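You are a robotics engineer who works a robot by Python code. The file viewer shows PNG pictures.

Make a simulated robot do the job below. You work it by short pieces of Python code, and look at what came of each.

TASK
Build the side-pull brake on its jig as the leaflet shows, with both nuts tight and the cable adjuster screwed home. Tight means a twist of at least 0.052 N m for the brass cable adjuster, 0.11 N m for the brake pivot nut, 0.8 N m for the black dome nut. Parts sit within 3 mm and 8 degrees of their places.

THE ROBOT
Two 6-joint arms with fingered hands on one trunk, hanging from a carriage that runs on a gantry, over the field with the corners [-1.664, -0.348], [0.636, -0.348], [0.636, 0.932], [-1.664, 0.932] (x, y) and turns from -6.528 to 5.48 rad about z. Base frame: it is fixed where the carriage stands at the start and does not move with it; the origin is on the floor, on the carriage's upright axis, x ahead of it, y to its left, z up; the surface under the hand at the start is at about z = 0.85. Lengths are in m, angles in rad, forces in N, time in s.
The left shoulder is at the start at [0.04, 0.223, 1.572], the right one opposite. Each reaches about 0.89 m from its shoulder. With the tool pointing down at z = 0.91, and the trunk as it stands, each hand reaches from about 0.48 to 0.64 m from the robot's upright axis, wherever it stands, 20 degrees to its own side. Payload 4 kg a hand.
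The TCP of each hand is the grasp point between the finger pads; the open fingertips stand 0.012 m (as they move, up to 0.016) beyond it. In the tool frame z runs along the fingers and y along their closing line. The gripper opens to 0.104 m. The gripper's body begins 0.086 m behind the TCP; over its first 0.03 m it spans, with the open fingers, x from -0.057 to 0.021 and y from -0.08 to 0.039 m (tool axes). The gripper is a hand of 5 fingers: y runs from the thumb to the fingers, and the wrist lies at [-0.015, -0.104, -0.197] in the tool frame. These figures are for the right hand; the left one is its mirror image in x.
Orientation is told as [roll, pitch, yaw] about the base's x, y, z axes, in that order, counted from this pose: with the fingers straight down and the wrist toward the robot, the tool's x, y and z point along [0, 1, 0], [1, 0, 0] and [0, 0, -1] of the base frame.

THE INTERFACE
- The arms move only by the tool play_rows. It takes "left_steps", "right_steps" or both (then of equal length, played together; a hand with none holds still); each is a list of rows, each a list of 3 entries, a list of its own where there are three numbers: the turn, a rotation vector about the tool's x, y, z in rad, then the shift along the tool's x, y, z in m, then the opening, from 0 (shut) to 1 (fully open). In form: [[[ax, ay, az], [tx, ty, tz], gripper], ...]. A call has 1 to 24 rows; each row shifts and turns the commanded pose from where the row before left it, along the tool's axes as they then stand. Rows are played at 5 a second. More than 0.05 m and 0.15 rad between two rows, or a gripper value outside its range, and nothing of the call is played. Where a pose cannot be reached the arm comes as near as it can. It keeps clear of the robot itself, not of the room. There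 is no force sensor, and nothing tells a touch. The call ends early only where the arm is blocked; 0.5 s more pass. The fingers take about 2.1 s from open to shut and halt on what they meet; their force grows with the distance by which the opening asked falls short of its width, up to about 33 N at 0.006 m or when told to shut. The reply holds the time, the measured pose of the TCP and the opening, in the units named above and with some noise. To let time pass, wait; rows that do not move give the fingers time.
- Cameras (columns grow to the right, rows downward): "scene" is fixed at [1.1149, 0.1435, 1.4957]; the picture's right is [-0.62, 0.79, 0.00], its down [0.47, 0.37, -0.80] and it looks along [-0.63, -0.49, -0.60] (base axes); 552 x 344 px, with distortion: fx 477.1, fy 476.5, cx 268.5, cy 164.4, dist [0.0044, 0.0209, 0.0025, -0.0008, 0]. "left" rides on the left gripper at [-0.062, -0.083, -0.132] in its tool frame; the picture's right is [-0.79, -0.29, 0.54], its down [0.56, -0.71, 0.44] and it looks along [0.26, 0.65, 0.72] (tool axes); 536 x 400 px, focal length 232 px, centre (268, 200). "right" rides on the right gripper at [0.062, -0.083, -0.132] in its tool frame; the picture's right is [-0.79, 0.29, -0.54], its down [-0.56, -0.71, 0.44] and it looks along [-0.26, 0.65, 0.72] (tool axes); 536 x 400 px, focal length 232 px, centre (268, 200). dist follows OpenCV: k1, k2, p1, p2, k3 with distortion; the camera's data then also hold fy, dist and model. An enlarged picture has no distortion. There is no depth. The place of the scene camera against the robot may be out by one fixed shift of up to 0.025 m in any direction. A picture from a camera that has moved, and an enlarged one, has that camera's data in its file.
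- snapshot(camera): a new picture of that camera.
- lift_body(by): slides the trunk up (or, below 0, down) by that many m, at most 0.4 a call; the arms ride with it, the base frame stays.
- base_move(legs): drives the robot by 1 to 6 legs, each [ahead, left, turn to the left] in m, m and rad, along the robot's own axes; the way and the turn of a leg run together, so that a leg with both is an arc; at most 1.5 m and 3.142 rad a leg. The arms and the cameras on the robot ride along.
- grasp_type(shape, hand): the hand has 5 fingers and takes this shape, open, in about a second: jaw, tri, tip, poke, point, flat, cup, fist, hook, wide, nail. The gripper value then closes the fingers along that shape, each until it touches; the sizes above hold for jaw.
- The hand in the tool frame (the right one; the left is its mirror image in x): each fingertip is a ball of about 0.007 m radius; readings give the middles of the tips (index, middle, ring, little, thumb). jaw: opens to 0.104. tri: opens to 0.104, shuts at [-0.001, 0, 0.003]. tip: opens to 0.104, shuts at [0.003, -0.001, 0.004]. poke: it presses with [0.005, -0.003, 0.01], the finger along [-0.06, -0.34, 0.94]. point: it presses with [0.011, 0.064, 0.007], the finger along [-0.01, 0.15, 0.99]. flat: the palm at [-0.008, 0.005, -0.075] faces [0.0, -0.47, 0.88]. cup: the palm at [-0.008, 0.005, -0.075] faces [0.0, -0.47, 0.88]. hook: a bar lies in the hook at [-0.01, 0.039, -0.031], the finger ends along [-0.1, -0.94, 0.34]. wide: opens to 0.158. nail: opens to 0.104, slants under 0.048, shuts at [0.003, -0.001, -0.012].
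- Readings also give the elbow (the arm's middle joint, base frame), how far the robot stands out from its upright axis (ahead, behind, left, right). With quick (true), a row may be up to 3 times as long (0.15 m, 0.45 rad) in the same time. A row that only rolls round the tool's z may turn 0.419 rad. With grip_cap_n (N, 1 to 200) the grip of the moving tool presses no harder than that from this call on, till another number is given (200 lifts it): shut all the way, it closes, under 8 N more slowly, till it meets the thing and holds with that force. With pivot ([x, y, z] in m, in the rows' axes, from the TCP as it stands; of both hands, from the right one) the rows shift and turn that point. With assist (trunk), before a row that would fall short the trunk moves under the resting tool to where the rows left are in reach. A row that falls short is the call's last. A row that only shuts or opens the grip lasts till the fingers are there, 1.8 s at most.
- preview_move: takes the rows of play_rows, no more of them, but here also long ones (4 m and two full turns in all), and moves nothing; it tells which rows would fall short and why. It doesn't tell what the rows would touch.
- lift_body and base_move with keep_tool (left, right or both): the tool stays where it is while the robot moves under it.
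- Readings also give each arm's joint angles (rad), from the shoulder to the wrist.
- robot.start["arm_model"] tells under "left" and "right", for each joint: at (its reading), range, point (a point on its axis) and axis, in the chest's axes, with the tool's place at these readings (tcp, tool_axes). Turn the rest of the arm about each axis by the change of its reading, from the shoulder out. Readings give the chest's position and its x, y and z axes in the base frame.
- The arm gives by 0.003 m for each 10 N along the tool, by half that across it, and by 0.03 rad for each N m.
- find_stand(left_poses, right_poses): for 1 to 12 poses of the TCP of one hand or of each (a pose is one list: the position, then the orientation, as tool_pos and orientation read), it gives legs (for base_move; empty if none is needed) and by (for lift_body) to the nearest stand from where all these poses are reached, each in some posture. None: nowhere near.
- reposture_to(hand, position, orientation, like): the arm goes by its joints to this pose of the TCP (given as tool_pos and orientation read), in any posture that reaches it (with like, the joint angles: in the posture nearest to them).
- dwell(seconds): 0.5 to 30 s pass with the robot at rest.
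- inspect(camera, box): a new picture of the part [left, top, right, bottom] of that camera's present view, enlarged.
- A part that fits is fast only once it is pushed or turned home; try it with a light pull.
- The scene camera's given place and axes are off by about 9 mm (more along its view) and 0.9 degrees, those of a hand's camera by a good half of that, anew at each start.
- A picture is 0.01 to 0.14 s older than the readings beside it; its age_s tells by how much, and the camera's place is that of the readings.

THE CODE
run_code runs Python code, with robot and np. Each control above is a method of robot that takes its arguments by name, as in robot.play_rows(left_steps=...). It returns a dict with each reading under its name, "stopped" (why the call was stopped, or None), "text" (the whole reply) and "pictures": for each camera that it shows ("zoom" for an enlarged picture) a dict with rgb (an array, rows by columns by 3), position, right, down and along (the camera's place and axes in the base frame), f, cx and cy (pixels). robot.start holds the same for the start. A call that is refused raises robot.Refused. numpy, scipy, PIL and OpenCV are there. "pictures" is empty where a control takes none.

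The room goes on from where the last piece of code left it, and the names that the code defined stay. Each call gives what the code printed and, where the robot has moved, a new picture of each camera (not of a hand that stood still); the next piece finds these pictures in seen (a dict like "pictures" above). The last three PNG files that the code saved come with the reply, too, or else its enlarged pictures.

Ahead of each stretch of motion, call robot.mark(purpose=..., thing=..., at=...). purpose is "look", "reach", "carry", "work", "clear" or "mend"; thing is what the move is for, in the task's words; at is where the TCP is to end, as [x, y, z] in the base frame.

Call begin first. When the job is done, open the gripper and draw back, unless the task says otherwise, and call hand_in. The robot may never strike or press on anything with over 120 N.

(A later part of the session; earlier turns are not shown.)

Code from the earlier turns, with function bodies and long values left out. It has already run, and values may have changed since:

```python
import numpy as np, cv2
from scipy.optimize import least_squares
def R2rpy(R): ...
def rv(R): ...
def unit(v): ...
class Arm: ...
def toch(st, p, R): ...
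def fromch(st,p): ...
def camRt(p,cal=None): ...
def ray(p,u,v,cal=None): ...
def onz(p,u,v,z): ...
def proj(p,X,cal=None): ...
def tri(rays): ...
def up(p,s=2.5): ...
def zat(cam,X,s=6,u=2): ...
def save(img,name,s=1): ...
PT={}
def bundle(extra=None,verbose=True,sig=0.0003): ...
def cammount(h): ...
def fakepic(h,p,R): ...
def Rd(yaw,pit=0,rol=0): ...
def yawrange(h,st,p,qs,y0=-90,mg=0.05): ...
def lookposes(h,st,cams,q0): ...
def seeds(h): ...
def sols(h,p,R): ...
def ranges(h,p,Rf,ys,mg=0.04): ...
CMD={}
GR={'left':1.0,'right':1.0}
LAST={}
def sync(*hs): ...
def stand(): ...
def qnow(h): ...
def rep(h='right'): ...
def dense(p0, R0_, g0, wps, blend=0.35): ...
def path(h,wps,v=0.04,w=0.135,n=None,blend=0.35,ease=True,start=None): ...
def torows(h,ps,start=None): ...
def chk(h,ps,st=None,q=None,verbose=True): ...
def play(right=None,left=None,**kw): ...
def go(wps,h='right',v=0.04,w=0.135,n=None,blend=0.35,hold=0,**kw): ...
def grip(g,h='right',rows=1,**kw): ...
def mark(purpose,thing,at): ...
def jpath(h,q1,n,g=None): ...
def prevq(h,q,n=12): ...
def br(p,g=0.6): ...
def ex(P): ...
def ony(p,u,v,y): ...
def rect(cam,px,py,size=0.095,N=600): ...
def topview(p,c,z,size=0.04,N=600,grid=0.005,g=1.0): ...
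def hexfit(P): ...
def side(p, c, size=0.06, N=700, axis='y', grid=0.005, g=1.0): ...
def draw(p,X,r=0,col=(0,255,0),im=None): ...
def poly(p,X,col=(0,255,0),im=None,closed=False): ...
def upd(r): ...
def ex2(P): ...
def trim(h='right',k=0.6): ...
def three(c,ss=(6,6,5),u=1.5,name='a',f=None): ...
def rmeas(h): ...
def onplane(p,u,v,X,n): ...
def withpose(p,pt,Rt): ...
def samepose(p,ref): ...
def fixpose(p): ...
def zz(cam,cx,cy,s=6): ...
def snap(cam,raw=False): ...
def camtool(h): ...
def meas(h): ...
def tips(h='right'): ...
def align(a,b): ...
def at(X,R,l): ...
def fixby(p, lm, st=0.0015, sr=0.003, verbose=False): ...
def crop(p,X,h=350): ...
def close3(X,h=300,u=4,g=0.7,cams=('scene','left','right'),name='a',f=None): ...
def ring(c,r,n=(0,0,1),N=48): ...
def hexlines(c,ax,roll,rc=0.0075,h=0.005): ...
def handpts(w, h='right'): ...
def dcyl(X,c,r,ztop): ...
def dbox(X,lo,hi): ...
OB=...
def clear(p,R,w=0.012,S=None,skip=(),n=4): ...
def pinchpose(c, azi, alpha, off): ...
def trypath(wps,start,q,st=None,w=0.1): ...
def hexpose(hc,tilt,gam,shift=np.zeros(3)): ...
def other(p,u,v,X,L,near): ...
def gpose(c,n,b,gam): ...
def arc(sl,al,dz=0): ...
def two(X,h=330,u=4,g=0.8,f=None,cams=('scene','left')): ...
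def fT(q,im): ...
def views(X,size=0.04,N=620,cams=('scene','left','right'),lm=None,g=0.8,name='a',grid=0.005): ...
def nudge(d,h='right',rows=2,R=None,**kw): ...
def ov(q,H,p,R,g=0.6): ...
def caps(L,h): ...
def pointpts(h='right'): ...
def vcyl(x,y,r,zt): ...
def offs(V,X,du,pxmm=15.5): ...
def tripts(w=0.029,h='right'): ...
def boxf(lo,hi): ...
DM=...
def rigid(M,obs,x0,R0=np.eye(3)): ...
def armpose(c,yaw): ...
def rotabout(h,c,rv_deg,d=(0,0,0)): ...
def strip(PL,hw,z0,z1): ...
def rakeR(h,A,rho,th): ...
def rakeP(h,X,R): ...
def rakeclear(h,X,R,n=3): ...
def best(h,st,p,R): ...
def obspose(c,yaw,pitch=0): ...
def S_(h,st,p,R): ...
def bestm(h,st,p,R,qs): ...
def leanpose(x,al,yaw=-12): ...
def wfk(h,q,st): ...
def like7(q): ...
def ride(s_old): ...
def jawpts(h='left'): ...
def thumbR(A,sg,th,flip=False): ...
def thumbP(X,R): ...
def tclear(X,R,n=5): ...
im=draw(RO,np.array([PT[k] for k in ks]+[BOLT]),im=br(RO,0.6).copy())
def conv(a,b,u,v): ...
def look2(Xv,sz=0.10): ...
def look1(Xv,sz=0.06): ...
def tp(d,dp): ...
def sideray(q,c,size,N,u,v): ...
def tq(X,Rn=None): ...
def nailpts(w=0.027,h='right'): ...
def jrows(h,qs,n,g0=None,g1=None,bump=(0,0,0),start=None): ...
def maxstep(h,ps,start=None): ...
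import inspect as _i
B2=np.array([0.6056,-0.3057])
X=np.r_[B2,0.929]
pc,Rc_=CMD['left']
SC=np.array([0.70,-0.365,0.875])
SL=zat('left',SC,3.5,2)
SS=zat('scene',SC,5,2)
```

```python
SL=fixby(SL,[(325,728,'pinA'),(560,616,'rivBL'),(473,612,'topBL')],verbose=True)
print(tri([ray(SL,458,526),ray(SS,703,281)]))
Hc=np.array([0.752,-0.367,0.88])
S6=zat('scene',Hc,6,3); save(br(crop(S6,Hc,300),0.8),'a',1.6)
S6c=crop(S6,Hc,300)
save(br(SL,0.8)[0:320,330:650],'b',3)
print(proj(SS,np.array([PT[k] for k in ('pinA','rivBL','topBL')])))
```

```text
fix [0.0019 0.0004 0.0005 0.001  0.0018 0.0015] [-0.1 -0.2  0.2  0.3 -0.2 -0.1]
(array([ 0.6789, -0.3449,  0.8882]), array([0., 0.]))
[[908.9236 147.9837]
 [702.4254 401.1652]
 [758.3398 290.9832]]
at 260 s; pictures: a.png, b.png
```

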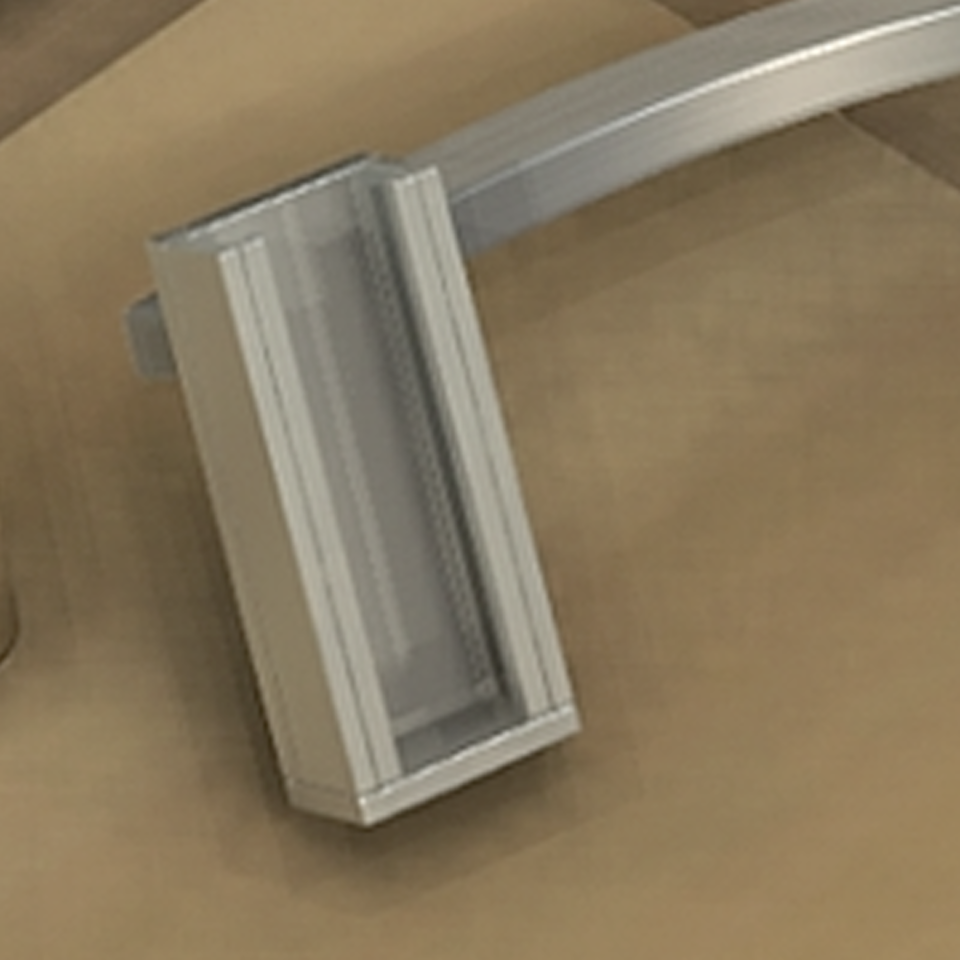

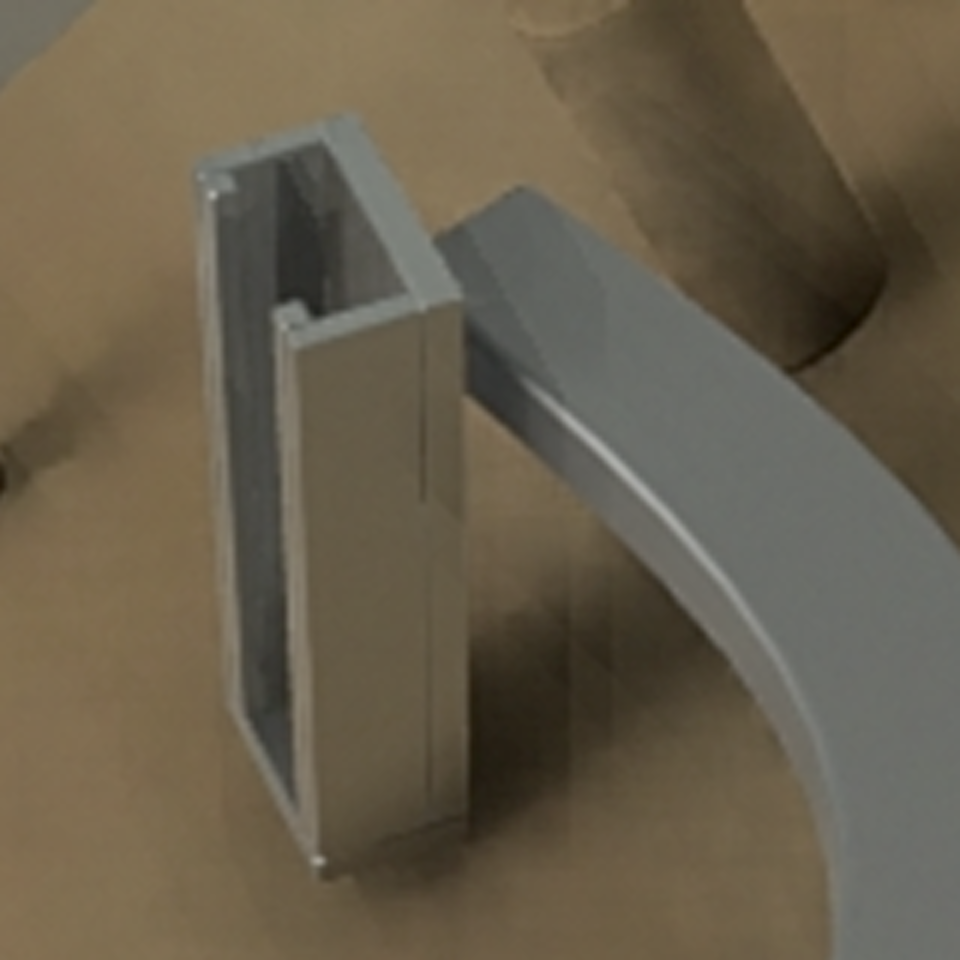

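```python
Lp={'tfp':(195,165),'tbp':(355,113),'tbm':(463,299),'tfm':(295,348),'bfm':(322,878),'bbm':(469,835),'bfp':(226,705)}
Lp={k:(330+(u+.5)/3-.5,(v+.5)/3-.5) for k,(u,v) in Lp.items()}
Sp={'tbp':(148,240),'tfp':(219,255),'tfm':(439,166),'tbm':(368,150),'bfp':(366,826),'bfm':(581,731),'bbp':(290,808)}
Sp={k:((u+.5)/1.6-.5,(v+.5)/1.6-.5) for k,(u,v) in Sp.items()}
W={}
for k in Lp:
    if k in Sp: W[k],e=tri([ray(SL,*Lp[k]),ray(S6c,*Sp[k])]); print(k,W[k],e)
W['hole']=tri([ray(SL,458,526),ray(SS,703,281)])[0]
zz=unit(W['tfp']-W['bfp']+W['tfm']-W['bfm']); yy=W['tfp']-W['tfm']+W['tbp']-W['tbm']+W['bfp']-W['bfm']; yy=unit(yy-zz*(yy@zz)); xx=np.cross(yy,zz)
Rs=np.c_[xx,yy,zz]; print(Rs.round(3))
for k in W: print(k,(Rs.T@(W[k]-W['hole'])*1000).round(1))
```

```text
tfp [ 0.7599 -0.3783  0.8982] [0.0002 0.0002]
tbp [ 0.7594 -0.3863  0.8944] [0.0001 0.0001]
tbm [ 0.7438 -0.3841  0.8919] [0.0001 0.0001]
tfm [ 0.7445 -0.3761  0.8958] [0.0001 0.0001]
bfm [ 0.7525 -0.3605  0.8626] [0.0002 0.0002]
bfp [ 0.7678 -0.3624  0.8652] [0.0001 0.0001]
[[-0.051  0.976 -0.212]
 [-0.897 -0.138 -0.419]
 [-0.438  0.169  0.883]]
tfp [21.4 85.3  5.6]
tbp [30.3 85.3  5.7]
tbm [30.3 69.4  6. ]
tfm [21.3 69.6  5.8]
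bfm [ 21.5  69.6 -31.7]
bfp [ 21.3  85.3 -31.9]
hole [0. 0. 0.]
at 260 s; pictures: none, as the robot has not moved
```

```python
SM={k:v for k,v in zip(['tfp','tbp','tbm','tfm','bfm','bfp','bbm','bbp','hole'],np.array([[21.4,85.2,5.8],[30.3,85.2,5.8],[30.3,69.5,5.8],[21.4,69.5,5.8],[21.4,69.5,-31.7],[21.4,85.2,-31.7],[30.3,69.5,-31.7],[30.3,85.2,-31.7],[0,0,0]])*0.001)}
obs=[(SL,k,v) for k,v in Lp.items()]+[(S6c,k,v) for k,v in Sp.items()]+[(SL,'hole',(458,526)),(SS,'hole',(703,281))]
ps_,Rs=rigid(SM,obs,W['hole'],Rs)
def planeview(q,o,R,x0,x1,y0,y1,z=0,ppm=8,grid=10,g=0.8):
    xs=np.arange(x0,x1,1/ppm)*0.001; ys=np.arange(y1,y0,-1/ppm)*0.001
    G=o+xs[None,:,None]*R[:,0]+ys[:,None,None]*R[:,1]+z*0.001*R[:,2]
    uv=proj(q,G).astype(np.float32); im=cv2.remap(br(q,g),uv[...,0],uv[...,1],cv2.INTER_CUBIC).copy()
    for x in range(int(np.ceil(x0/grid))*grid,x1,grid):
        for y in range(int(np.ceil(y0/grid))*grid,y1,grid):
            cv2.circle(im,(int((x-x0)*ppm),int((y1-y)*ppm)),4 if x==0 and y==0 else 1,(0,255,0),-1)
    return im
save(planeview(SL,ps_,Rs,-20,90,-40,100),'a')
print(Rs.round(3))
```

```text
pos [ 0.679  -0.3449  0.8882] rot deg [-0.15  0.04  0.04] res [-0.1 -0.3 -0.  -0.1 -0.  -0.1  0.1  0.  -0.   0.3 -0.1  0.1  0.2 -0.2  0.1  0.1  0.2 -0.   0.1  0.1 -0.1  0.3 -0.  -0.1 -0.1 -0.   0.2 -0.1  0.  -0.  -0.1
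  0.1]
[[-0.05   0.976 -0.211]
 [-0.899 -0.137 -0.417]
 [-0.436  0.169  0.884]]
at 260 s; pictures: a.png
```

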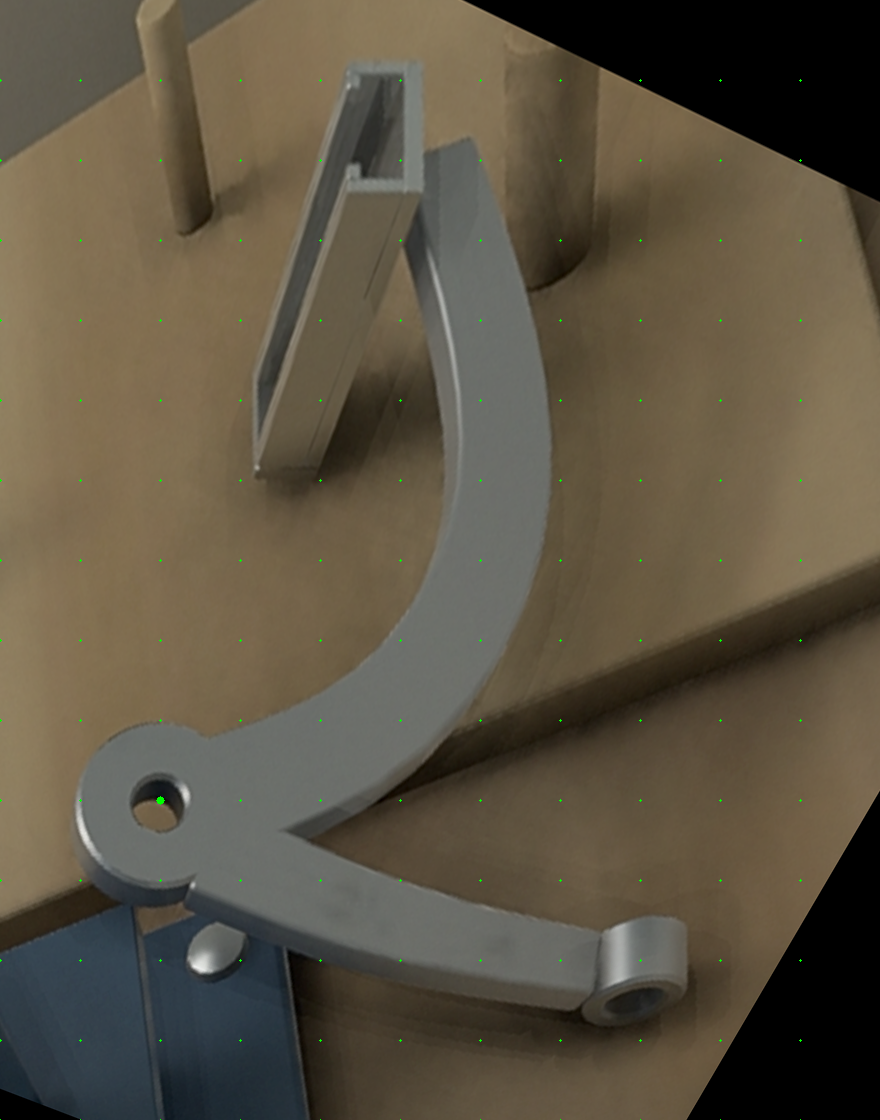

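```python
o=np.r_[B2,0.9087]
qs=zat('scene',o+[0.02,0.02,0],4,3)
im=planeview(qs,o,np.eye(3),-40,80,-40,100,ppm=7,g=0.6)
SIL=np.array([(15.5,-4),(27,0.5),(36,10),(43,22),(47.5,32),(49,44),(48,56),(45,66),(39,83),(30,80),(33,72),(36.5,58),(37.5,48),(36.5,37),(33,27),(27,19.5),(18,12),(6,8),(0,10),(-7,7),(-10,0),(-7,-7),(0,-10),(4,-10),(15,-15),(30,-20.5),(42,-22.5),(55,-24),(66,-24),(66,-16),(55,-16),(42,-14),(30,-10)])
cv2.polylines(im,[np.c_[(SIL[:,0]+40)*7,(100-SIL[:,1])*7].astype(np.int32)],True,(255,255,0),1)
save(im,'a')
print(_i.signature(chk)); print([ (j['range']) for j in robot.start['arm_model']['left']['joints']] if 'joints' in robot.start['arm_model']['left'] else robot.start['arm_model']['left'].keys())
```

```text
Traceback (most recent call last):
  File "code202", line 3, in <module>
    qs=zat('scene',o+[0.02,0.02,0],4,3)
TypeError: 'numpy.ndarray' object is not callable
at 260 s; pictures: none, as the robot has not moved
```

```python
import types
import dis,linecache
dis.dis(zat)
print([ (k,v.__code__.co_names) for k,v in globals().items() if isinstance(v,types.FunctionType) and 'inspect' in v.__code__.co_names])
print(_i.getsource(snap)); 
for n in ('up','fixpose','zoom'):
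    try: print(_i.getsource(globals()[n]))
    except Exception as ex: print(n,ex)
print({k:v for k,v in SS.items() if k!='rgb'})
```

```text
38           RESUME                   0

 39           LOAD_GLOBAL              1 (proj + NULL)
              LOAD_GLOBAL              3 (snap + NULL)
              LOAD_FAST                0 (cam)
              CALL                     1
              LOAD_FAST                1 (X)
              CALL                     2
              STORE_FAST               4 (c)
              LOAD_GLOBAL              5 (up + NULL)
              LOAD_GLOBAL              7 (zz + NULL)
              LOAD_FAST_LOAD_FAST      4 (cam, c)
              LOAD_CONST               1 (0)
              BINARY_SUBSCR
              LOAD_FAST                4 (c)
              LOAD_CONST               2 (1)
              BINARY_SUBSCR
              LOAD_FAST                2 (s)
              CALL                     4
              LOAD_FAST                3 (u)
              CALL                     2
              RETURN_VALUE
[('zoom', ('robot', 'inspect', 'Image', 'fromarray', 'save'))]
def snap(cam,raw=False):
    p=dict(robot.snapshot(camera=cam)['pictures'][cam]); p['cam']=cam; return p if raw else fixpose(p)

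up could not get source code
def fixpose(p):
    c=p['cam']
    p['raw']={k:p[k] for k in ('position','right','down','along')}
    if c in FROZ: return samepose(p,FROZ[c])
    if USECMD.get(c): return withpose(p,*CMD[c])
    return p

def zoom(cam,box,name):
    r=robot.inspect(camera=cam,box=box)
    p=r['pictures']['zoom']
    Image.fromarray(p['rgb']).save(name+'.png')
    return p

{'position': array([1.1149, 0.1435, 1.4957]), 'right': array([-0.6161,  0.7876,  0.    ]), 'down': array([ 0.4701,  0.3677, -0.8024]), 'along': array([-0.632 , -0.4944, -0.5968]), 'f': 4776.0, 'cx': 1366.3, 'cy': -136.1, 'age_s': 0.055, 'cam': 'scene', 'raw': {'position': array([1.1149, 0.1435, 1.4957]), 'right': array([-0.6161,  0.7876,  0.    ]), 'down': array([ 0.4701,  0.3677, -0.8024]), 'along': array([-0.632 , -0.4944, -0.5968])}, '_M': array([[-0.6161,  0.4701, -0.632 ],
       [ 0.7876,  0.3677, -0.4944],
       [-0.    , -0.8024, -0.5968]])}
at 260 s; pictures: none, as the robot has not moved
```

```python
def zz(cam,u,v,s):
    Wd,Ht=(552,344) if cam=='scene' else (536,400); w,h=Wd/s,Ht/s
    u0=min(max(u-w/2,0),Wd-w); v0=min(max(v-h/2,0),Ht-h)
    p=dict(robot.inspect(camera=cam,box=[float(u0),float(v0),float(u0+w),float(v0+h)])['pictures']['zoom']); p['cam']=cam
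    return fixpose(p)
t_=zat('scene',SC,5,2); print(t_['f'],t_['cx'],t_['cy'],proj(t_,PT['pinA']),proj(SS,PT['pinA']))
ob=np.r_[B2,0.9087]
qs=zat('scene',ob+[0.02,0.02,0],4,3)
im=planeview(qs,ob,np.eye(3),-40,80,-40,100,ppm=7,g=0.6)
SIL=np.array([(15.5,-4),(27,0.5),(36,10),(43,22),(47.5,32),(49,44),(48,56),(45,66),(39,83),(30,80),(33,72),(36.5,58),(37.5,48),(36.5,37),(33,27),(27,19.5),(18,12),(6,8),(0,10),(-7,7),(-10,0),(-7,-7),(0,-10),(4,-10),(15,-15),(30,-20.5),(42,-22.5),(55,-24),(66,-24),(66,-16),(55,-16),(42,-14),(30,-10)])
cv2.polylines(im,[np.c_[(SIL[:,0]+40)*7,(100-SIL[:,1])*7].astype(np.int32)],True,(255,255,0),1)
save(im,'a')
print(robot.start['arm_model']['left'])
```

```text
4776.0 1366.3 -136.1 [908.9236 147.9837] [908.9236 147.9837]
{'at': [0.5613, -0.27663, 0.0, 0.69429, 2.681, 0.65886, -2.79165], 'range': [[-1.15192, 2.96706], [-0.40143, 2.56563], [0.0, 0.0], [0.03491, 2.51327], [-2.86234, 2.86234], [-2.00713, 2.00713], [-3.00197, 3.00197]], 'point': [[0.04, 0.1524, 0.0], [0.04, 0.223, 0.0], [0.0929, 0.1948, -0.0841], [0.2418, 0.129, -0.2641], [0.3245, 0.103, -0.3205], [0.5038, 0.0001, -0.3933], [0.5369, 0.0001, -0.4372]], 'axis': [[0.0, -1.0, 0.0], [0.8466, 0.0, 0.5322], [0.0, 0.0, 0.0], [-0.1454, -0.962, 0.2312], [-0.9352, 0.2099, 0.2853], [0.2738, 0.9394, 0.2063], [-0.6019, 0.0001, 0.7986]], 'slides': [False, False, False, False, False, False, False], 'tcp': [0.6082, -0.0149, -0.5905], 'tool_axes': [[0.0, 1.0, -0.0001], [1.0, 0.0, 0.0], [0.0, -0.0001, -1.0]]}
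at 260 s; pictures: a.png
```

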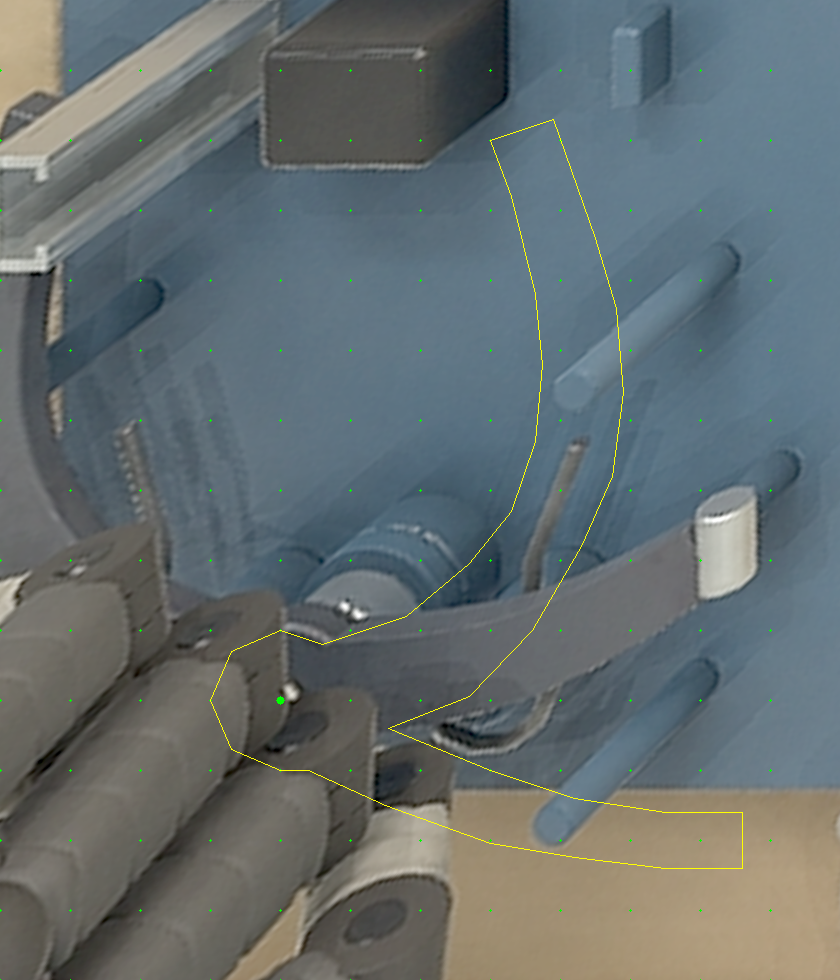

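```python
CL=np.array([(12,2),(22.5,6.3),(31.5,14.7),(38,24.5),(42,34.5),(43.2,46),(42.2,57),(39,69)])
def gpose(o,Rp,c2,az,zt=0.001):
    Rl=Rd(az); return o+Rp@np.r_[np.array(c2)*0.001,zt],Rp@Rl
stn={-45:(29,12),-33:(35.5,20),-20:(40.3,29.5),-8:(42.7,39),2:(43.1,48),12:(41.8,59)}
st=stand(); of=np.r_[B2,0.9154]
for az,c2 in stn.items():
  for flip in (0,180):
    pk=gpose(ps_,Rs,c2,az+flip); pl=gpose(of,np.eye(3),c2,az+flip); ph=gpose(of+[0,0,0.025],np.eye(3),c2,az+flip)
    print(az,flip,'pick',[(round(m,2),q.round(2).tolist()) for m,q in best('left',st,*pk)[:3]])
    print('      place',[(round(m,2),q.round(2).tolist()) for m,q in best('left',st,*ph)[:3]])
```

```text
-45 0 pick []
      place [(np.float64(0.27), [-0.08, 0.09, 1.67, -0.47, -1.26, 1.08])]
-45 180 pick []
      place [(np.float64(0.15), [0.46, 0.52, 0.78, -2.29, 1.86, 0.61]), (np.float64(0.0), [0.42, 0.38, 1.14, 0.86, -2.0, -2.19])]
-33 0 pick [(np.float64(0.43), [0.7, 0.35, 0.46, 0.49, -1.17, -0.85])]
      place [(np.float64(0.24), [-0.05, 0.07, 1.64, -0.54, -1.36, 1.26])]
-33 180 pick []
      place [(np.float64(0.23), [0.37, 0.57, 0.85, -2.13, 1.77, 0.81]), (np.float64(0.11), [0.32, 0.46, 1.26, 1.02, -1.9, -1.97])]
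-20 0 pick [(np.float64(0.52), [0.59, 0.34, 0.65, 0.37, -1.14, -0.56]), (np.float64(0.3), [0.64, 0.51, 0.38, -2.57, 1.01, 2.3])]
      place [(np.float64(0.23), [-0.02, 0.05, 1.6, -0.59, -1.49, 1.45])]
-20 180 pick []
      place [(np.float64(0.36), [0.25, 0.62, 0.96, -1.96, 1.65, 1.02]), (np.float64(0.26), [0.2, 0.54, 1.38, 1.16, -1.75, -1.74])]
-8 0 pick [(np.float64(0.5), [0.54, 0.33, 0.73, 0.24, -1.11, -0.31]), (np.float64(0.18), [0.56, 0.52, 0.55, -2.69, 1.01, 2.6])]
      place [(np.float64(0.22), [0.02, 0.04, 1.56, -0.6, -1.61, 1.61]), (np.float64(0.0), [0.01, 0.37, 1.75, 2.86, 1.78, -1.57])]
-8 180 pick []
      place [(np.float64(0.5), [0.13, 0.66, 1.06, -1.83, 1.51, 1.21]), (np.float64(0.43), [0.09, 0.61, 1.5, 1.25, -1.58, -1.54])]
2 0 pick [(np.float64(0.49), [0.51, 0.31, 0.75, 0.11, -1.08, -0.1]), (np.float64(0.06), [0.52, 0.51, 0.64, -2.81, 1.02, 2.84])]
      place [(np.float64(0.21), [0.04, 0.04, 1.53, -0.6, -1.72, 1.76]), (np.float64(0.01), [0.03, 0.36, 1.72, 2.85, 1.88, -1.44])]
2 180 pick []
      place [(np.float64(0.64), [0.02, 0.7, 1.16, -1.74, 1.36, 1.37]), (np.float64(0.59), [-0.02, 0.66, 1.6, 1.29, -1.42, -1.37])]
12 0 pick [(np.float64(0.48), [0.5, 0.3, 0.76, -0.02, -1.07, 0.11])]
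      place [(np.float64(0.19), [0.07, 0.03, 1.51, -0.57, -1.82, 1.9])]
12 180 pick []
      place [(np.float64(0.8), [-0.09, 0.74, 1.27, -1.68, 1.21, 1.53]), (np.float64(0.76), [-0.14, 0.7, 1.7, 1.29, -1.25, -1.19])]
at 260 s; pictures: none, as the robot has not moved
```

```python
SSw=zat('scene',np.array([0.76,-0.32,0.87]),3.2,2); SLw=fixby(zat('left',SC+[0.03,0.02,0],2.2,2),[])if 0 else zat('left',SC+[0.03,0.02,0],2.2,2)
save(br(SSw,0.8),'a'); save(br(SLw,0.8),'b')
```

```text
at 260 s; pictures: a.png, b.png
```

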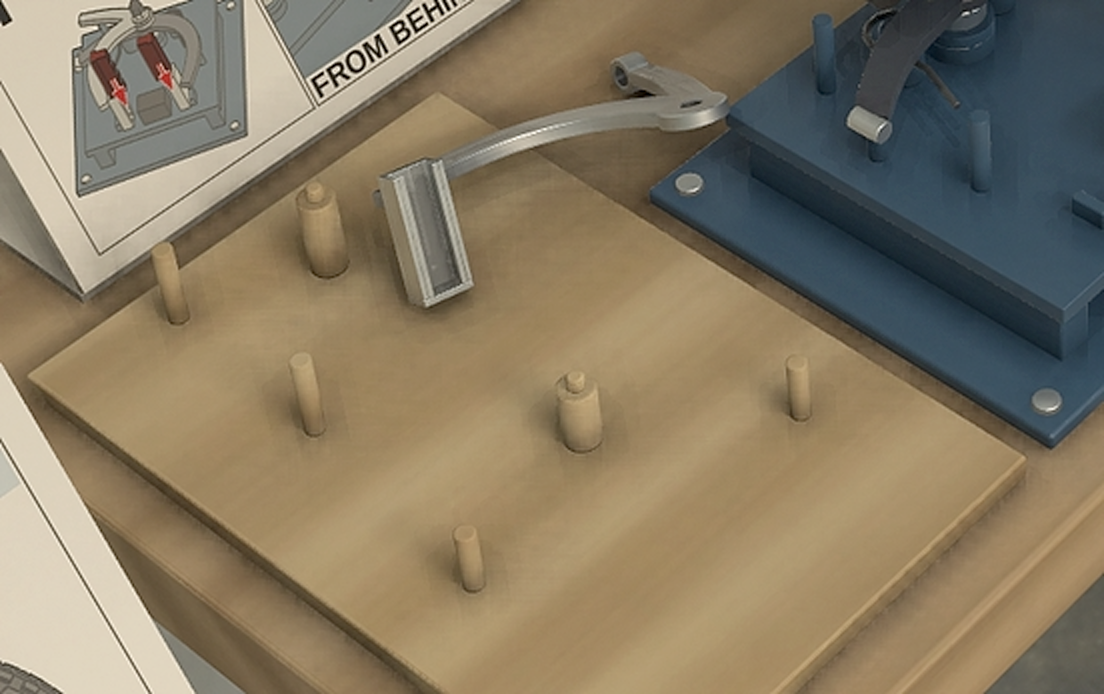

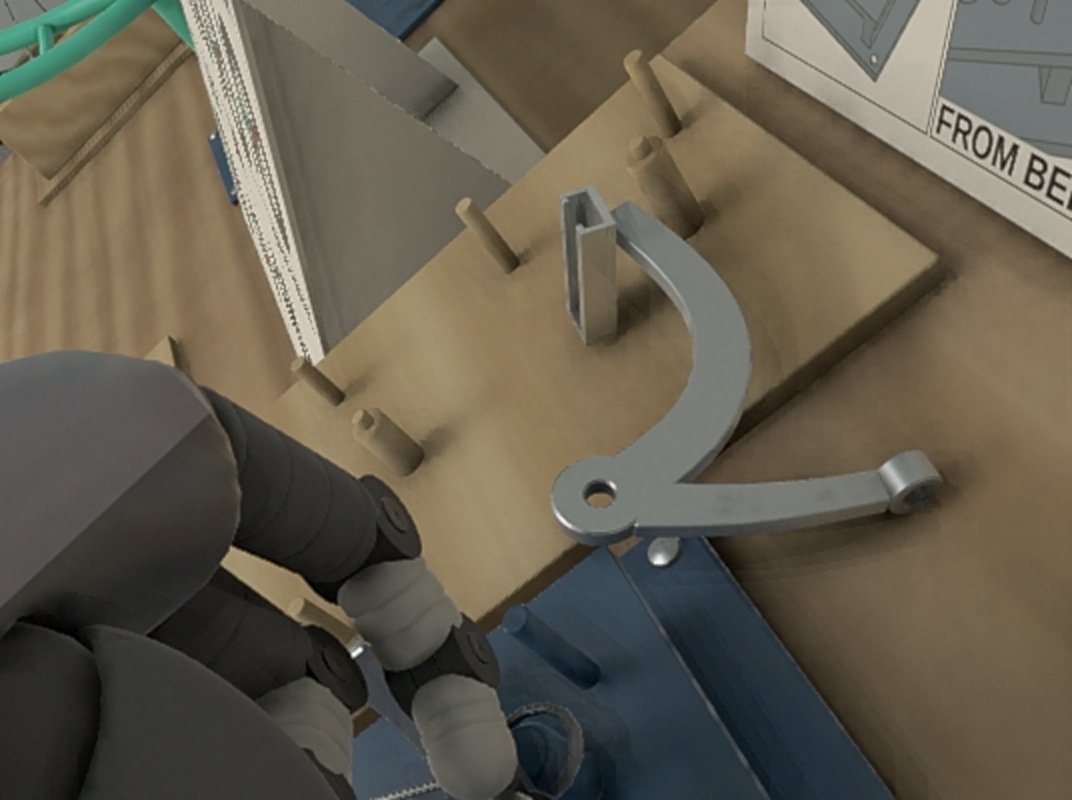

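```python
SLw=fixby(SLw,[(517,618,'pinA'),(663,549,'rivBL'),(609,547,'topBL')])
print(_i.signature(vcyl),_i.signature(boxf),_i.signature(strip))
PG={}
for k,(a_,b_,r_) in {'sp1':((315,188),(646,146),0.006),'sp2':((162,248),(633,59),0.003),'sp3':((302,359),(464,206),0.003),'sp4':((575,377),(361,414),0.006),'sp5':((466,532),(298,366),0.003),'sp6':((797,361),(298,607),0.003)}.items():
    P_,e_=tri([ray(SSw,*a_),ray(SLw,*b_)]); PG[k]=(P_,r_); print(k,P_,e_)
def capf(a,b,r):
    a=np.array(a,float);b=np.array(b,float)
    def f(X):
        t=np.clip(((X-a)@(b-a))/((b-a)@(b-a)),0,1); return np.linalg.norm(X-a-t[:,None]*(b-a),axis=1)-r
    return f
for k,(P_,r_) in PG.items(): OB[k]=capf([P_[0],P_[1],0.85],P_-[0,0,r_*0.5],r_)
def framebox(o,R,lo,hi):
    lo=np.array(lo)*0.001;hi=np.array(hi)*0.001
    def f(X):
        Y=(X-o)@R; d=np.maximum(lo-Y,Y-hi); return np.linalg.norm(np.maximum(d,0),axis=1)+np.minimum(d.max(1),0)
    return f
def framepoly(o,R,poly,z0,z1):
    pl=np.array(poly,np.float32)
    def f(X):
        Y=(X-o)@R*1000; d=np.array([-cv2.pointPolygonTest(pl,(float(y[0]),float(y[1])),True) for y in Y]); dz=np.maximum(z0-Y[:,2],Y[:,2]-z1)
        D=np.c_[d,dz]; return (np.linalg.norm(np.maximum(D,0),axis=1)+np.minimum(D.max(1),0))*0.001
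    return f
OB['silver']=framepoly(ps_,Rs,SIL,-5,0); OB['holderL']=framebox(ps_,Rs,(21.4,69.5,-31.7),(30.3,85.2,5.8))
AZ,C2=-3,(43.0,43.5)
pk=gpose(ps_,Rs,C2,AZ)
for w_ in (0.020,0.024,0.028): print(w_,clear(*pk,S=tripts(w_,'left'),n=6))
print(pk[0],np.degrees(R2rpy(pk[1])),best('left',st,*pk)[0])
print(OB['boards'](np.array([[0.72,-0.41,0.86],[0.72,-0.43,0.86]])))
```

```text
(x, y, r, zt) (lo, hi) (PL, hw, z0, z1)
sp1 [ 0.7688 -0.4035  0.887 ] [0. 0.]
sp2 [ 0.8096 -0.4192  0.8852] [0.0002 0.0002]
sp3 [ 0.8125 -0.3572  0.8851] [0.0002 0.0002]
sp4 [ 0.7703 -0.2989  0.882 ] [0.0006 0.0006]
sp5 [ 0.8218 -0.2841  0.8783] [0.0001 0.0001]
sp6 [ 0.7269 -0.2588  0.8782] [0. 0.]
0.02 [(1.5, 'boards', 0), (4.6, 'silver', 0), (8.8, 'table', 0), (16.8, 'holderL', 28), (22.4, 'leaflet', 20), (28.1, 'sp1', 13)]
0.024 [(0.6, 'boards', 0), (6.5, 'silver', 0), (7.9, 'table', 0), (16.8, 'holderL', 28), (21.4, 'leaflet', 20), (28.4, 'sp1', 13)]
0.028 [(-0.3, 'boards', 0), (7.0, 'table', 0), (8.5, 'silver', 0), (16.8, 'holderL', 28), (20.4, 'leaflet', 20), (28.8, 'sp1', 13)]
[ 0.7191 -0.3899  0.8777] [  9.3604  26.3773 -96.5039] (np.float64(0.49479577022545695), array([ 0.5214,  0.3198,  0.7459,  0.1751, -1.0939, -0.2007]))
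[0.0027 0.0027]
at 260 s; pictures: none, as the robot has not moved
```

```python
hov=(pk[0]+Rs[:,2]*0.055+np.array([0,0.012,0]),pk[1])
qh=best('left',st,*hov)[0][1]; print(hov[0],qh)
q0=qnow('left')
def simj(qa,qb,n=10,S=None):
    for t in np.linspace(0,1,n+1):
        q_=qa+(qb-qa)*t; p_,R_=wfk('left',q_,st); print(round(t,1),p_.round(3),R_[:,2].round(2),clear(p_,R_,S=tripts(0.03,'left') if S is None else S,n=2))
for qa in [np.array([0.0,0.25,1.75,2.5,1.5,-1.5])]:
    simj(qa,qh)
```

```text
[ 0.7074 -0.4009  0.9263] [ 0.4958  0.3279  0.9527  0.1733 -1.2736 -0.1657]
0.0 [ 0.651 -0.329  0.96 ] [ 0.17 -0.32 -0.93] [(30.1, 'bolt', 26), (36.4, 'pinA', 26)]
0.1 [ 0.677 -0.402  1.004] [ 0.27 -0.58 -0.77] [(102.4, 'pinA', 26), (105.6, 'leaflet', 0)]
0.2 [ 0.678 -0.461  1.05 ] [ 0.26 -0.77 -0.58] [(76.3, 'leaflet', 26), (122.2, 'bolt', 69)]
0.3 [ 0.656 -0.505  1.083] [ 0.14 -0.88 -0.45] [(53.4, 'leaflet', 26), (110.6, 'bolt', 69)]
0.4 [ 0.622 -0.535  1.094] [-0.02 -0.91 -0.42] [(33.7, 'leaflet', 26), (107.7, 'bolt', 69)]
0.5 [ 0.59  -0.55   1.077] [-0.17 -0.84 -0.51] [(10.9, 'leaflet', 13), (112.7, 'bolt', 69)]
0.6 [ 0.572 -0.549  1.04 ] [-0.24 -0.7  -0.67] [(-10.8, 'leaflet', 13), (124.7, 'bolt', 69)]
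0.7 [ 0.576 -0.531  0.992] [-0.22 -0.47 -0.85] [(-23.7, 'leaflet', 13), (120.1, 'table', 26)]
0.8 [ 0.605 -0.499  0.949] [-0.1  -0.19 -0.98] [(-20.4, 'leaflet', 13), (83.5, 'table', 26)]
0.9 [ 0.652 -0.454  0.924] [ 0.07  0.11 -0.99] [(1.4, 'leaflet', 16), (60.2, 'table', 0)]
1.0 [ 0.707 -0.401  0.926] [ 0.21  0.42 -0.88] [(33.8, 'leaflet', 20), (40.6, 'silver', 0)]
at 260 s; pictures: none, as the robot has not moved
```

```python
def flippath(h,qa,qb,pvia,n,g0,g1):
    st=stand(); pa=wfk(h,qa,st)[0]; pb_=wfk(h,qb,st)[0]; out=[]; q_=qa.copy(); Qs=[]
    for t in np.linspace(0,1,n+1)[1:]:
        t=t*t*(3-2*t)*0.35+0.65*t
        pt=(1-t)**3*pa+3*t*(1-t)**2*pvia[0]+3*t*t*(1-t)*pvia[1]+t**3*pb_
        w_=qa[3:]+(qb[3:]-qa[3:])*t
        s_=least_squares(lambda x:wfk(h,np.r_[x,w_],st)[0]-pt,q_[:3]); q_=np.r_[s_.x,w_]; Qs.append(q_)
        out.append((*wfk(h,q_,st),g0+(g1-g0)*t))
    return out,np.array(Qs)
pc,Rc_=CMD['left']
pup=pc+[0,0,0.026]
qa=bestm('left',st,pup,Rc_,[q0])[1]; print(qa)
fp,Qs=flippath('left',qa,qh,[np.array([0.61,-0.30,1.0]),np.array([0.68,-0.36,1.02])],18,0.16,0.16)
for (p_,R_,g_),q_ in zip(fp,Qs): print(p_.round(3),q_.round(2),R_[:,2].round(2),clear(p_,R_,S=nailpts(0.02,'left'),n=2))
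print(maxstep('left',fp,start=(pup,Rc_)))
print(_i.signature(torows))
```

```text
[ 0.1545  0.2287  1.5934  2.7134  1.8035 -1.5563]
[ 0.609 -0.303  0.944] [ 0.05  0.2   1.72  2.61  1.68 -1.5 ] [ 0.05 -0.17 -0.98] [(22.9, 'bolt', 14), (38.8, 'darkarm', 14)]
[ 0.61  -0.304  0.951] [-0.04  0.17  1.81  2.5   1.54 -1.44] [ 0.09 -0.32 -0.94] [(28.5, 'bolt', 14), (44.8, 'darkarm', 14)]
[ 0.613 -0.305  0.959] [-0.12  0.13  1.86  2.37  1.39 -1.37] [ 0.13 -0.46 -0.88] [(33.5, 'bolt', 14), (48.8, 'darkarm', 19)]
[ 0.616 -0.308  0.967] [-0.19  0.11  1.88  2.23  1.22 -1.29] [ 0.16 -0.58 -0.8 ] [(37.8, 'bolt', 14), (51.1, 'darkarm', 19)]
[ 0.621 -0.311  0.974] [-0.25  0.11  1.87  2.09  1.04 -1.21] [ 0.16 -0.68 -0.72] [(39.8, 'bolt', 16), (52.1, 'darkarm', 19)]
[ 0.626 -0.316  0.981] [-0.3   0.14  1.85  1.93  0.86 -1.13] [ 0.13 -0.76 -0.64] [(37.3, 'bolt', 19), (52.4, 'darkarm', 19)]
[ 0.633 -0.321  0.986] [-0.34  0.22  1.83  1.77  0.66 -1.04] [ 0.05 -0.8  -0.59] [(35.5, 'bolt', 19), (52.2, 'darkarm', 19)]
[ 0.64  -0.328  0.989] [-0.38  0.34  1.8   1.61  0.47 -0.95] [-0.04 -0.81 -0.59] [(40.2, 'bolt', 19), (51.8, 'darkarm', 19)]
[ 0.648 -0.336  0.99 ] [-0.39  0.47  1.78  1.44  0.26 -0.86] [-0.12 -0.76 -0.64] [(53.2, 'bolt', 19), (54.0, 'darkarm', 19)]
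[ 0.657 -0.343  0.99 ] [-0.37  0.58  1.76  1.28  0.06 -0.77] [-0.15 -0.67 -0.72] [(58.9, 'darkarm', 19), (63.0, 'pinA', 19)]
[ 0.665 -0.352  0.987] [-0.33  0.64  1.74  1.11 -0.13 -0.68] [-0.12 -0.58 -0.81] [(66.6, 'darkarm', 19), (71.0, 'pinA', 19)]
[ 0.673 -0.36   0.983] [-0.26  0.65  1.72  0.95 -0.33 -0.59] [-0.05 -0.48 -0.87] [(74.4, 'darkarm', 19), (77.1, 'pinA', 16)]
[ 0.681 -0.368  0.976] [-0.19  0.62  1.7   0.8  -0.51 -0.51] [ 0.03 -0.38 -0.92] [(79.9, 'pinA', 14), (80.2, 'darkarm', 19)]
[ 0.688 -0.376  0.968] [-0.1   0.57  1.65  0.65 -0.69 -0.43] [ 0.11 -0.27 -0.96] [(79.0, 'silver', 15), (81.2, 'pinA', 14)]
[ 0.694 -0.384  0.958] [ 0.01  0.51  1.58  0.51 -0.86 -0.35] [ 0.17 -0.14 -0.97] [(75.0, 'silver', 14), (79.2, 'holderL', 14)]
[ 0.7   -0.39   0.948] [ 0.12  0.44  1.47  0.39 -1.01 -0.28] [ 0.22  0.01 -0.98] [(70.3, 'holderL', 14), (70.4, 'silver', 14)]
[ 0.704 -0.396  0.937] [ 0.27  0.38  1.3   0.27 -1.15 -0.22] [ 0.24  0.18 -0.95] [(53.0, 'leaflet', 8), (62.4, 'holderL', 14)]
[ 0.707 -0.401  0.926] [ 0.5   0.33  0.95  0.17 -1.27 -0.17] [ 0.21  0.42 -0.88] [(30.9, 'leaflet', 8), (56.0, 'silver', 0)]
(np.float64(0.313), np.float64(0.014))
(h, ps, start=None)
at 260 s; pictures: none, as the robot has not moved
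```

```python
def resample(rows,start,w=0.14,v=0.045,Q=None):
    P=[start[0]]+[r[0] for r in rows]; Rr=[start[1]]+[r[1] for r in rows]
    d=np.array([max(np.linalg.norm(rv(Rr[i].T@Rr[i+1]))/w,np.linalg.norm(P[i+1]-P[i])/v) for i in range(len(rows))]); s=np.cumsum(d); n=int(np.ceil(s[-1]*1.03))
    idx=[int(np.argmin(abs(s-s[-1]*k/n))) for k in range(1,n+1)]
    return [rows[i] for i in idx],(None if Q is None else Q[idx])
fp,Qs=flippath('left',qa,qh,[np.array([0.61,-0.30,1.02]),np.array([0.68,-0.35,1.02])],300,0.16,0.16)
fp,Qs=resample(fp,(pup,Rc_),Q=Qs); print(len(fp),maxstep('left',fp,start=(pup,Rc_)))
for i,((p_,R_,g_),q_) in enumerate(zip(fp,Qs)): print(i,p_.round(3),q_.round(2),clear(p_,R_,S=tripts(0.104,'left'),n=1))
rows=torows('left',[(pup,Rc_,0.16)]+fp[:23])
r=robot.preview_move(left_steps=rows); print(r['text'][:600])
```

```text
28 (np.float64(0.145), np.float64(0.014))
0 [ 0.609 -0.303  0.943] [ 0.07  0.21  1.7   2.64  1.72 -1.52] [(25.4, 'darkarm', 13)]
1 [ 0.61  -0.303  0.95 ] [ 0.    0.19  1.78  2.57  1.62 -1.48] [(29.3, 'darkarm', 26)]
2 [ 0.611 -0.304  0.958] [-0.07  0.16  1.84  2.47  1.51 -1.42] [(32.4, 'darkarm', 26)]
3 [ 0.613 -0.305  0.966] [-0.13  0.14  1.88  2.36  1.38 -1.37] [(35.5, 'darkarm', 26)]
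4 [ 0.615 -0.306  0.973] [-0.19  0.12  1.9   2.26  1.25 -1.31] [(37.6, 'darkarm', 26)]
5 [ 0.619 -0.308  0.98 ] [-0.24  0.11  1.91  2.14  1.11 -1.24] [(38.6, 'darkarm', 26)]
6 [ 0.622 -0.311  0.985] [-0.27  0.12  1.9   2.04  0.99 -1.19] [(34.5, 'bolt', 26)]
7 [ 0.625 -0.313  0.989] [-0.31  0.14  1.89  1.95  0.88 -1.14] [(29.2, 'bolt', 26)]
8 [ 0.629 -0.316  0.992] [-0.33  0.18  1.87  1.87  0.78 -1.09] [(23.9, 'bolt', 26)]
9 [ 0.632 -0.318  0.994] [-0.36  0.22  1.86  1.79  0.68 -1.05] [(19.8, 'bolt', 26)]
10 [ 0.636 -0.321  0.996] [-0.38  0.27  1.85  1.71  0.59 -1.01] [(17.7, 'bolt', 26)]
11 [ 0.639 -0.324  0.997] [-0.39  0.33  1.83  1.64  0.51 -0.97] [(18.8, 'bolt', 26)]
12 [ 0.642 -0.326  0.998] [-0.4   0.38  1.82  1.57  0.42 -0.93] [(23.4, 'bolt', 26)]
13 [ 0.645 -0.329  0.998] [-0.41  0.44  1.81  1.5   0.34 -0.89] [(30.7, 'bolt', 26)]
14 [ 0.649 -0.332  0.998] [-0.41  0.5   1.8   1.43  0.25 -0.86] [(34.0, 'darkarm', 26)]
15 [ 0.652 -0.335  0.997] [-0.4   0.55  1.79  1.36  0.17 -0.82] [(35.0, 'darkarm', 26)]
16 [ 0.656 -0.339  0.996] [-0.39  0.6   1.78  1.28  0.07 -0.77] [(37.0, 'darkarm', 26)]
17 [ 0.661 -0.344  0.994] [-0.37  0.64  1.77  1.19 -0.05 -0.72] [(41.6, 'darkarm', 26)]
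18 [ 0.667 -0.349  0.991] [-0.34  0.67  1.76  1.08 -0.18 -0.66] [(48.4, 'darkarm', 26)]
19 [ 0.674 -0.356  0.986] [-0.28  0.67  1.74  0.94 -0.34 -0.59] [(56.8, 'darkarm', 26)]
20 [ 0.681 -0.364  0.979] [-0.21  0.64  1.72  0.81 -0.51 -0.51] [(63.6, 'darkarm', 26)]
21 [ 0.688 -0.372  0.97 ] [-0.12  0.58  1.67  0.66 -0.68 -0.43] [(66.9, 'silver', 26)]
22 [ 0.693 -0.379  0.961] [-0.03  0.52  1.61  0.54 -0.83 -0.37] [(63.1, 'leaflet', 13)]
23 [ 0.698 -0.385  0.952] [ 0.06  0.47  1.53  0.44 -0.95 -0.31] [(49.6, 'leaflet', 13)]
24 [ 0.701 -0.39   0.944] [ 0.16  0.42  1.43  0.35 -1.06 -0.26] [(38.0, 'leaflet', 13)]
25 [ 0.704 -0.395  0.937] [ 0.26  0.38  1.31  0.28 -1.15 -0.22] [(26.5, 'leaflet', 16)]
26 [ 0.706 -0.398  0.931] [ 0.37  0.35  1.14  0.21 -1.23 -0.19] [(16.1, 'leaflet', 20)]
27 [ 0.707 -0.401  0.926] [ 0.5   0.33  0.95  0.17 -1.27 -0.17] [(5.7, 'leaflet', 20)]
every row is in reach
left fingertips at the last pose, as now bent (base frame): [[0.681, -0.384, 0.97], [0.694, -0.373, 1.017], [0.708, -0.378, 1.028], [0.723, -0.382, 1.036], [0.699, -0.366, 0.97]]
at 260 s; pictures: scene
```

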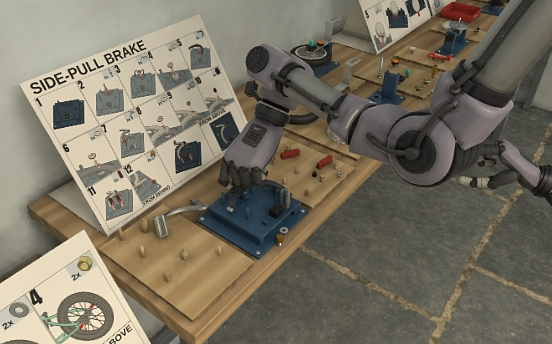

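```python
mark('clear','washer',fp[4][0])
pl_=pc+[0,0,-0.002]
play(left=[(pl_,Rc_,0),(pl_,Rc_,0.15),(pc+[0,0,0.004],Rc_,0.16),(pc+[0,0,0.014],Rc_,0.16),(pup,Rc_,0.16)]+fp[:5])
mark('reach','silver arm',hov[0])
upd(robot.grasp_type(shape='tri',hand='left')); GR['left']=1.0
V=views(np.r_[B2,0.912],cams=('scene','right'))
```

```text
left t=263.2 pos [ 0.6132 -0.3075  0.9742] rpy [-32.3 -17.2 -10.5] w 0.0161 err mm [-2.3 -1.2  0.9] deg [0.11 0.17 0.08] q [-0.18  0.12  1.9   2.26  1.25 -1.31] zc 1.4724
at 266 s; pictures: scene, left, a.png
```

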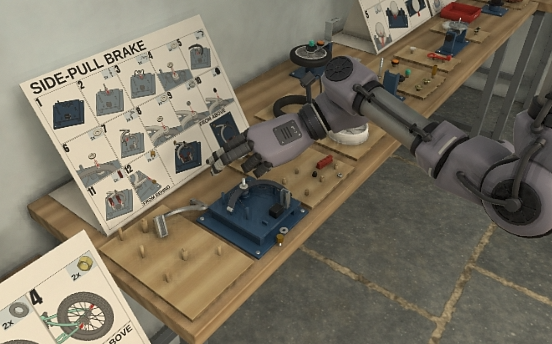

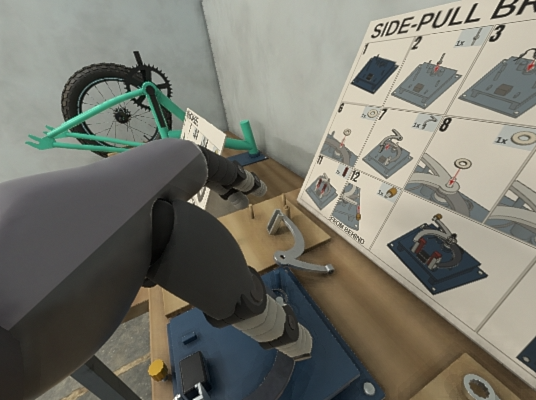

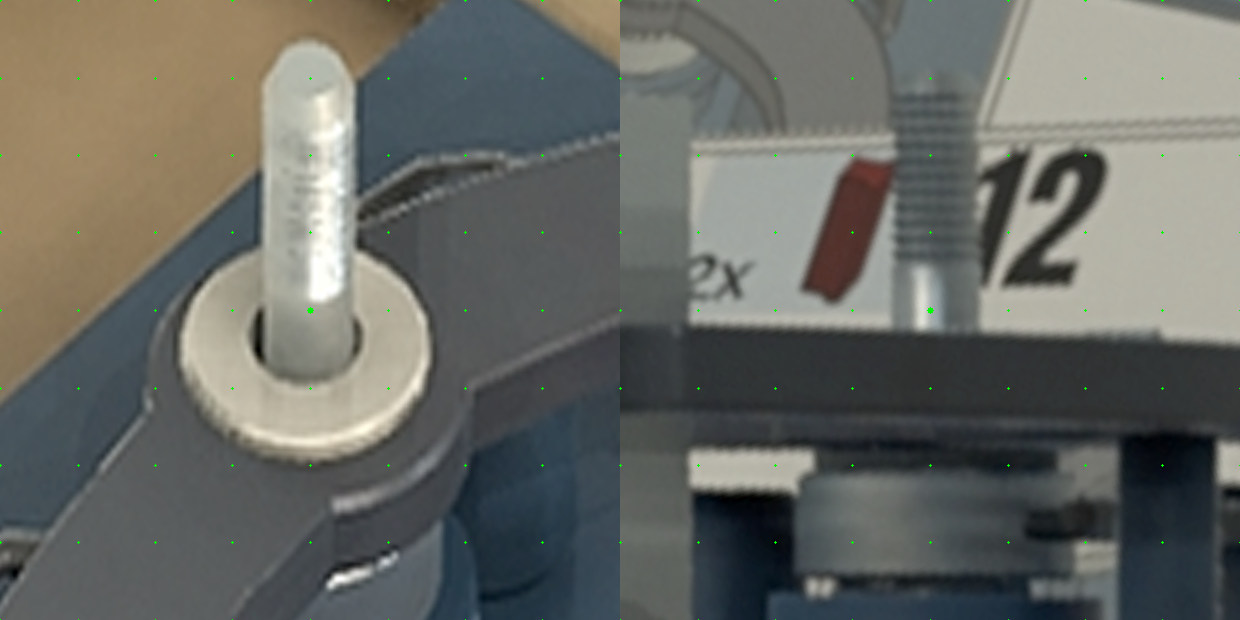

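```python
a_=zat('scene',np.array([0.73,-0.50,0.93]),3,2); save(br(a_,0.9),'a')
a_=zat('scene',np.array([0.56,-0.52,0.97]),2.6,2); save(br(a_,0.9),'b')
rest=[(p_,R_,max(0.21,1.0-0.13*(i+1))) for i,(p_,R_,g_) in enumerate(fp[5:])]
r=robot.preview_move(left_steps=torows('left',rest)); print(len(rest),r['text'][:300])
```

```text
23 every row is in reach
left fingertips at the last pose, as now bent (base frame): [[0.692, -0.451, 0.895], [0.712, -0.455, 0.896], [0.722, -0.424, 0.98], [0.736, -0.427, 0.99], [0.714, -0.349, 0.949]]
at 270 s; pictures: scene, a.png, b.png
```

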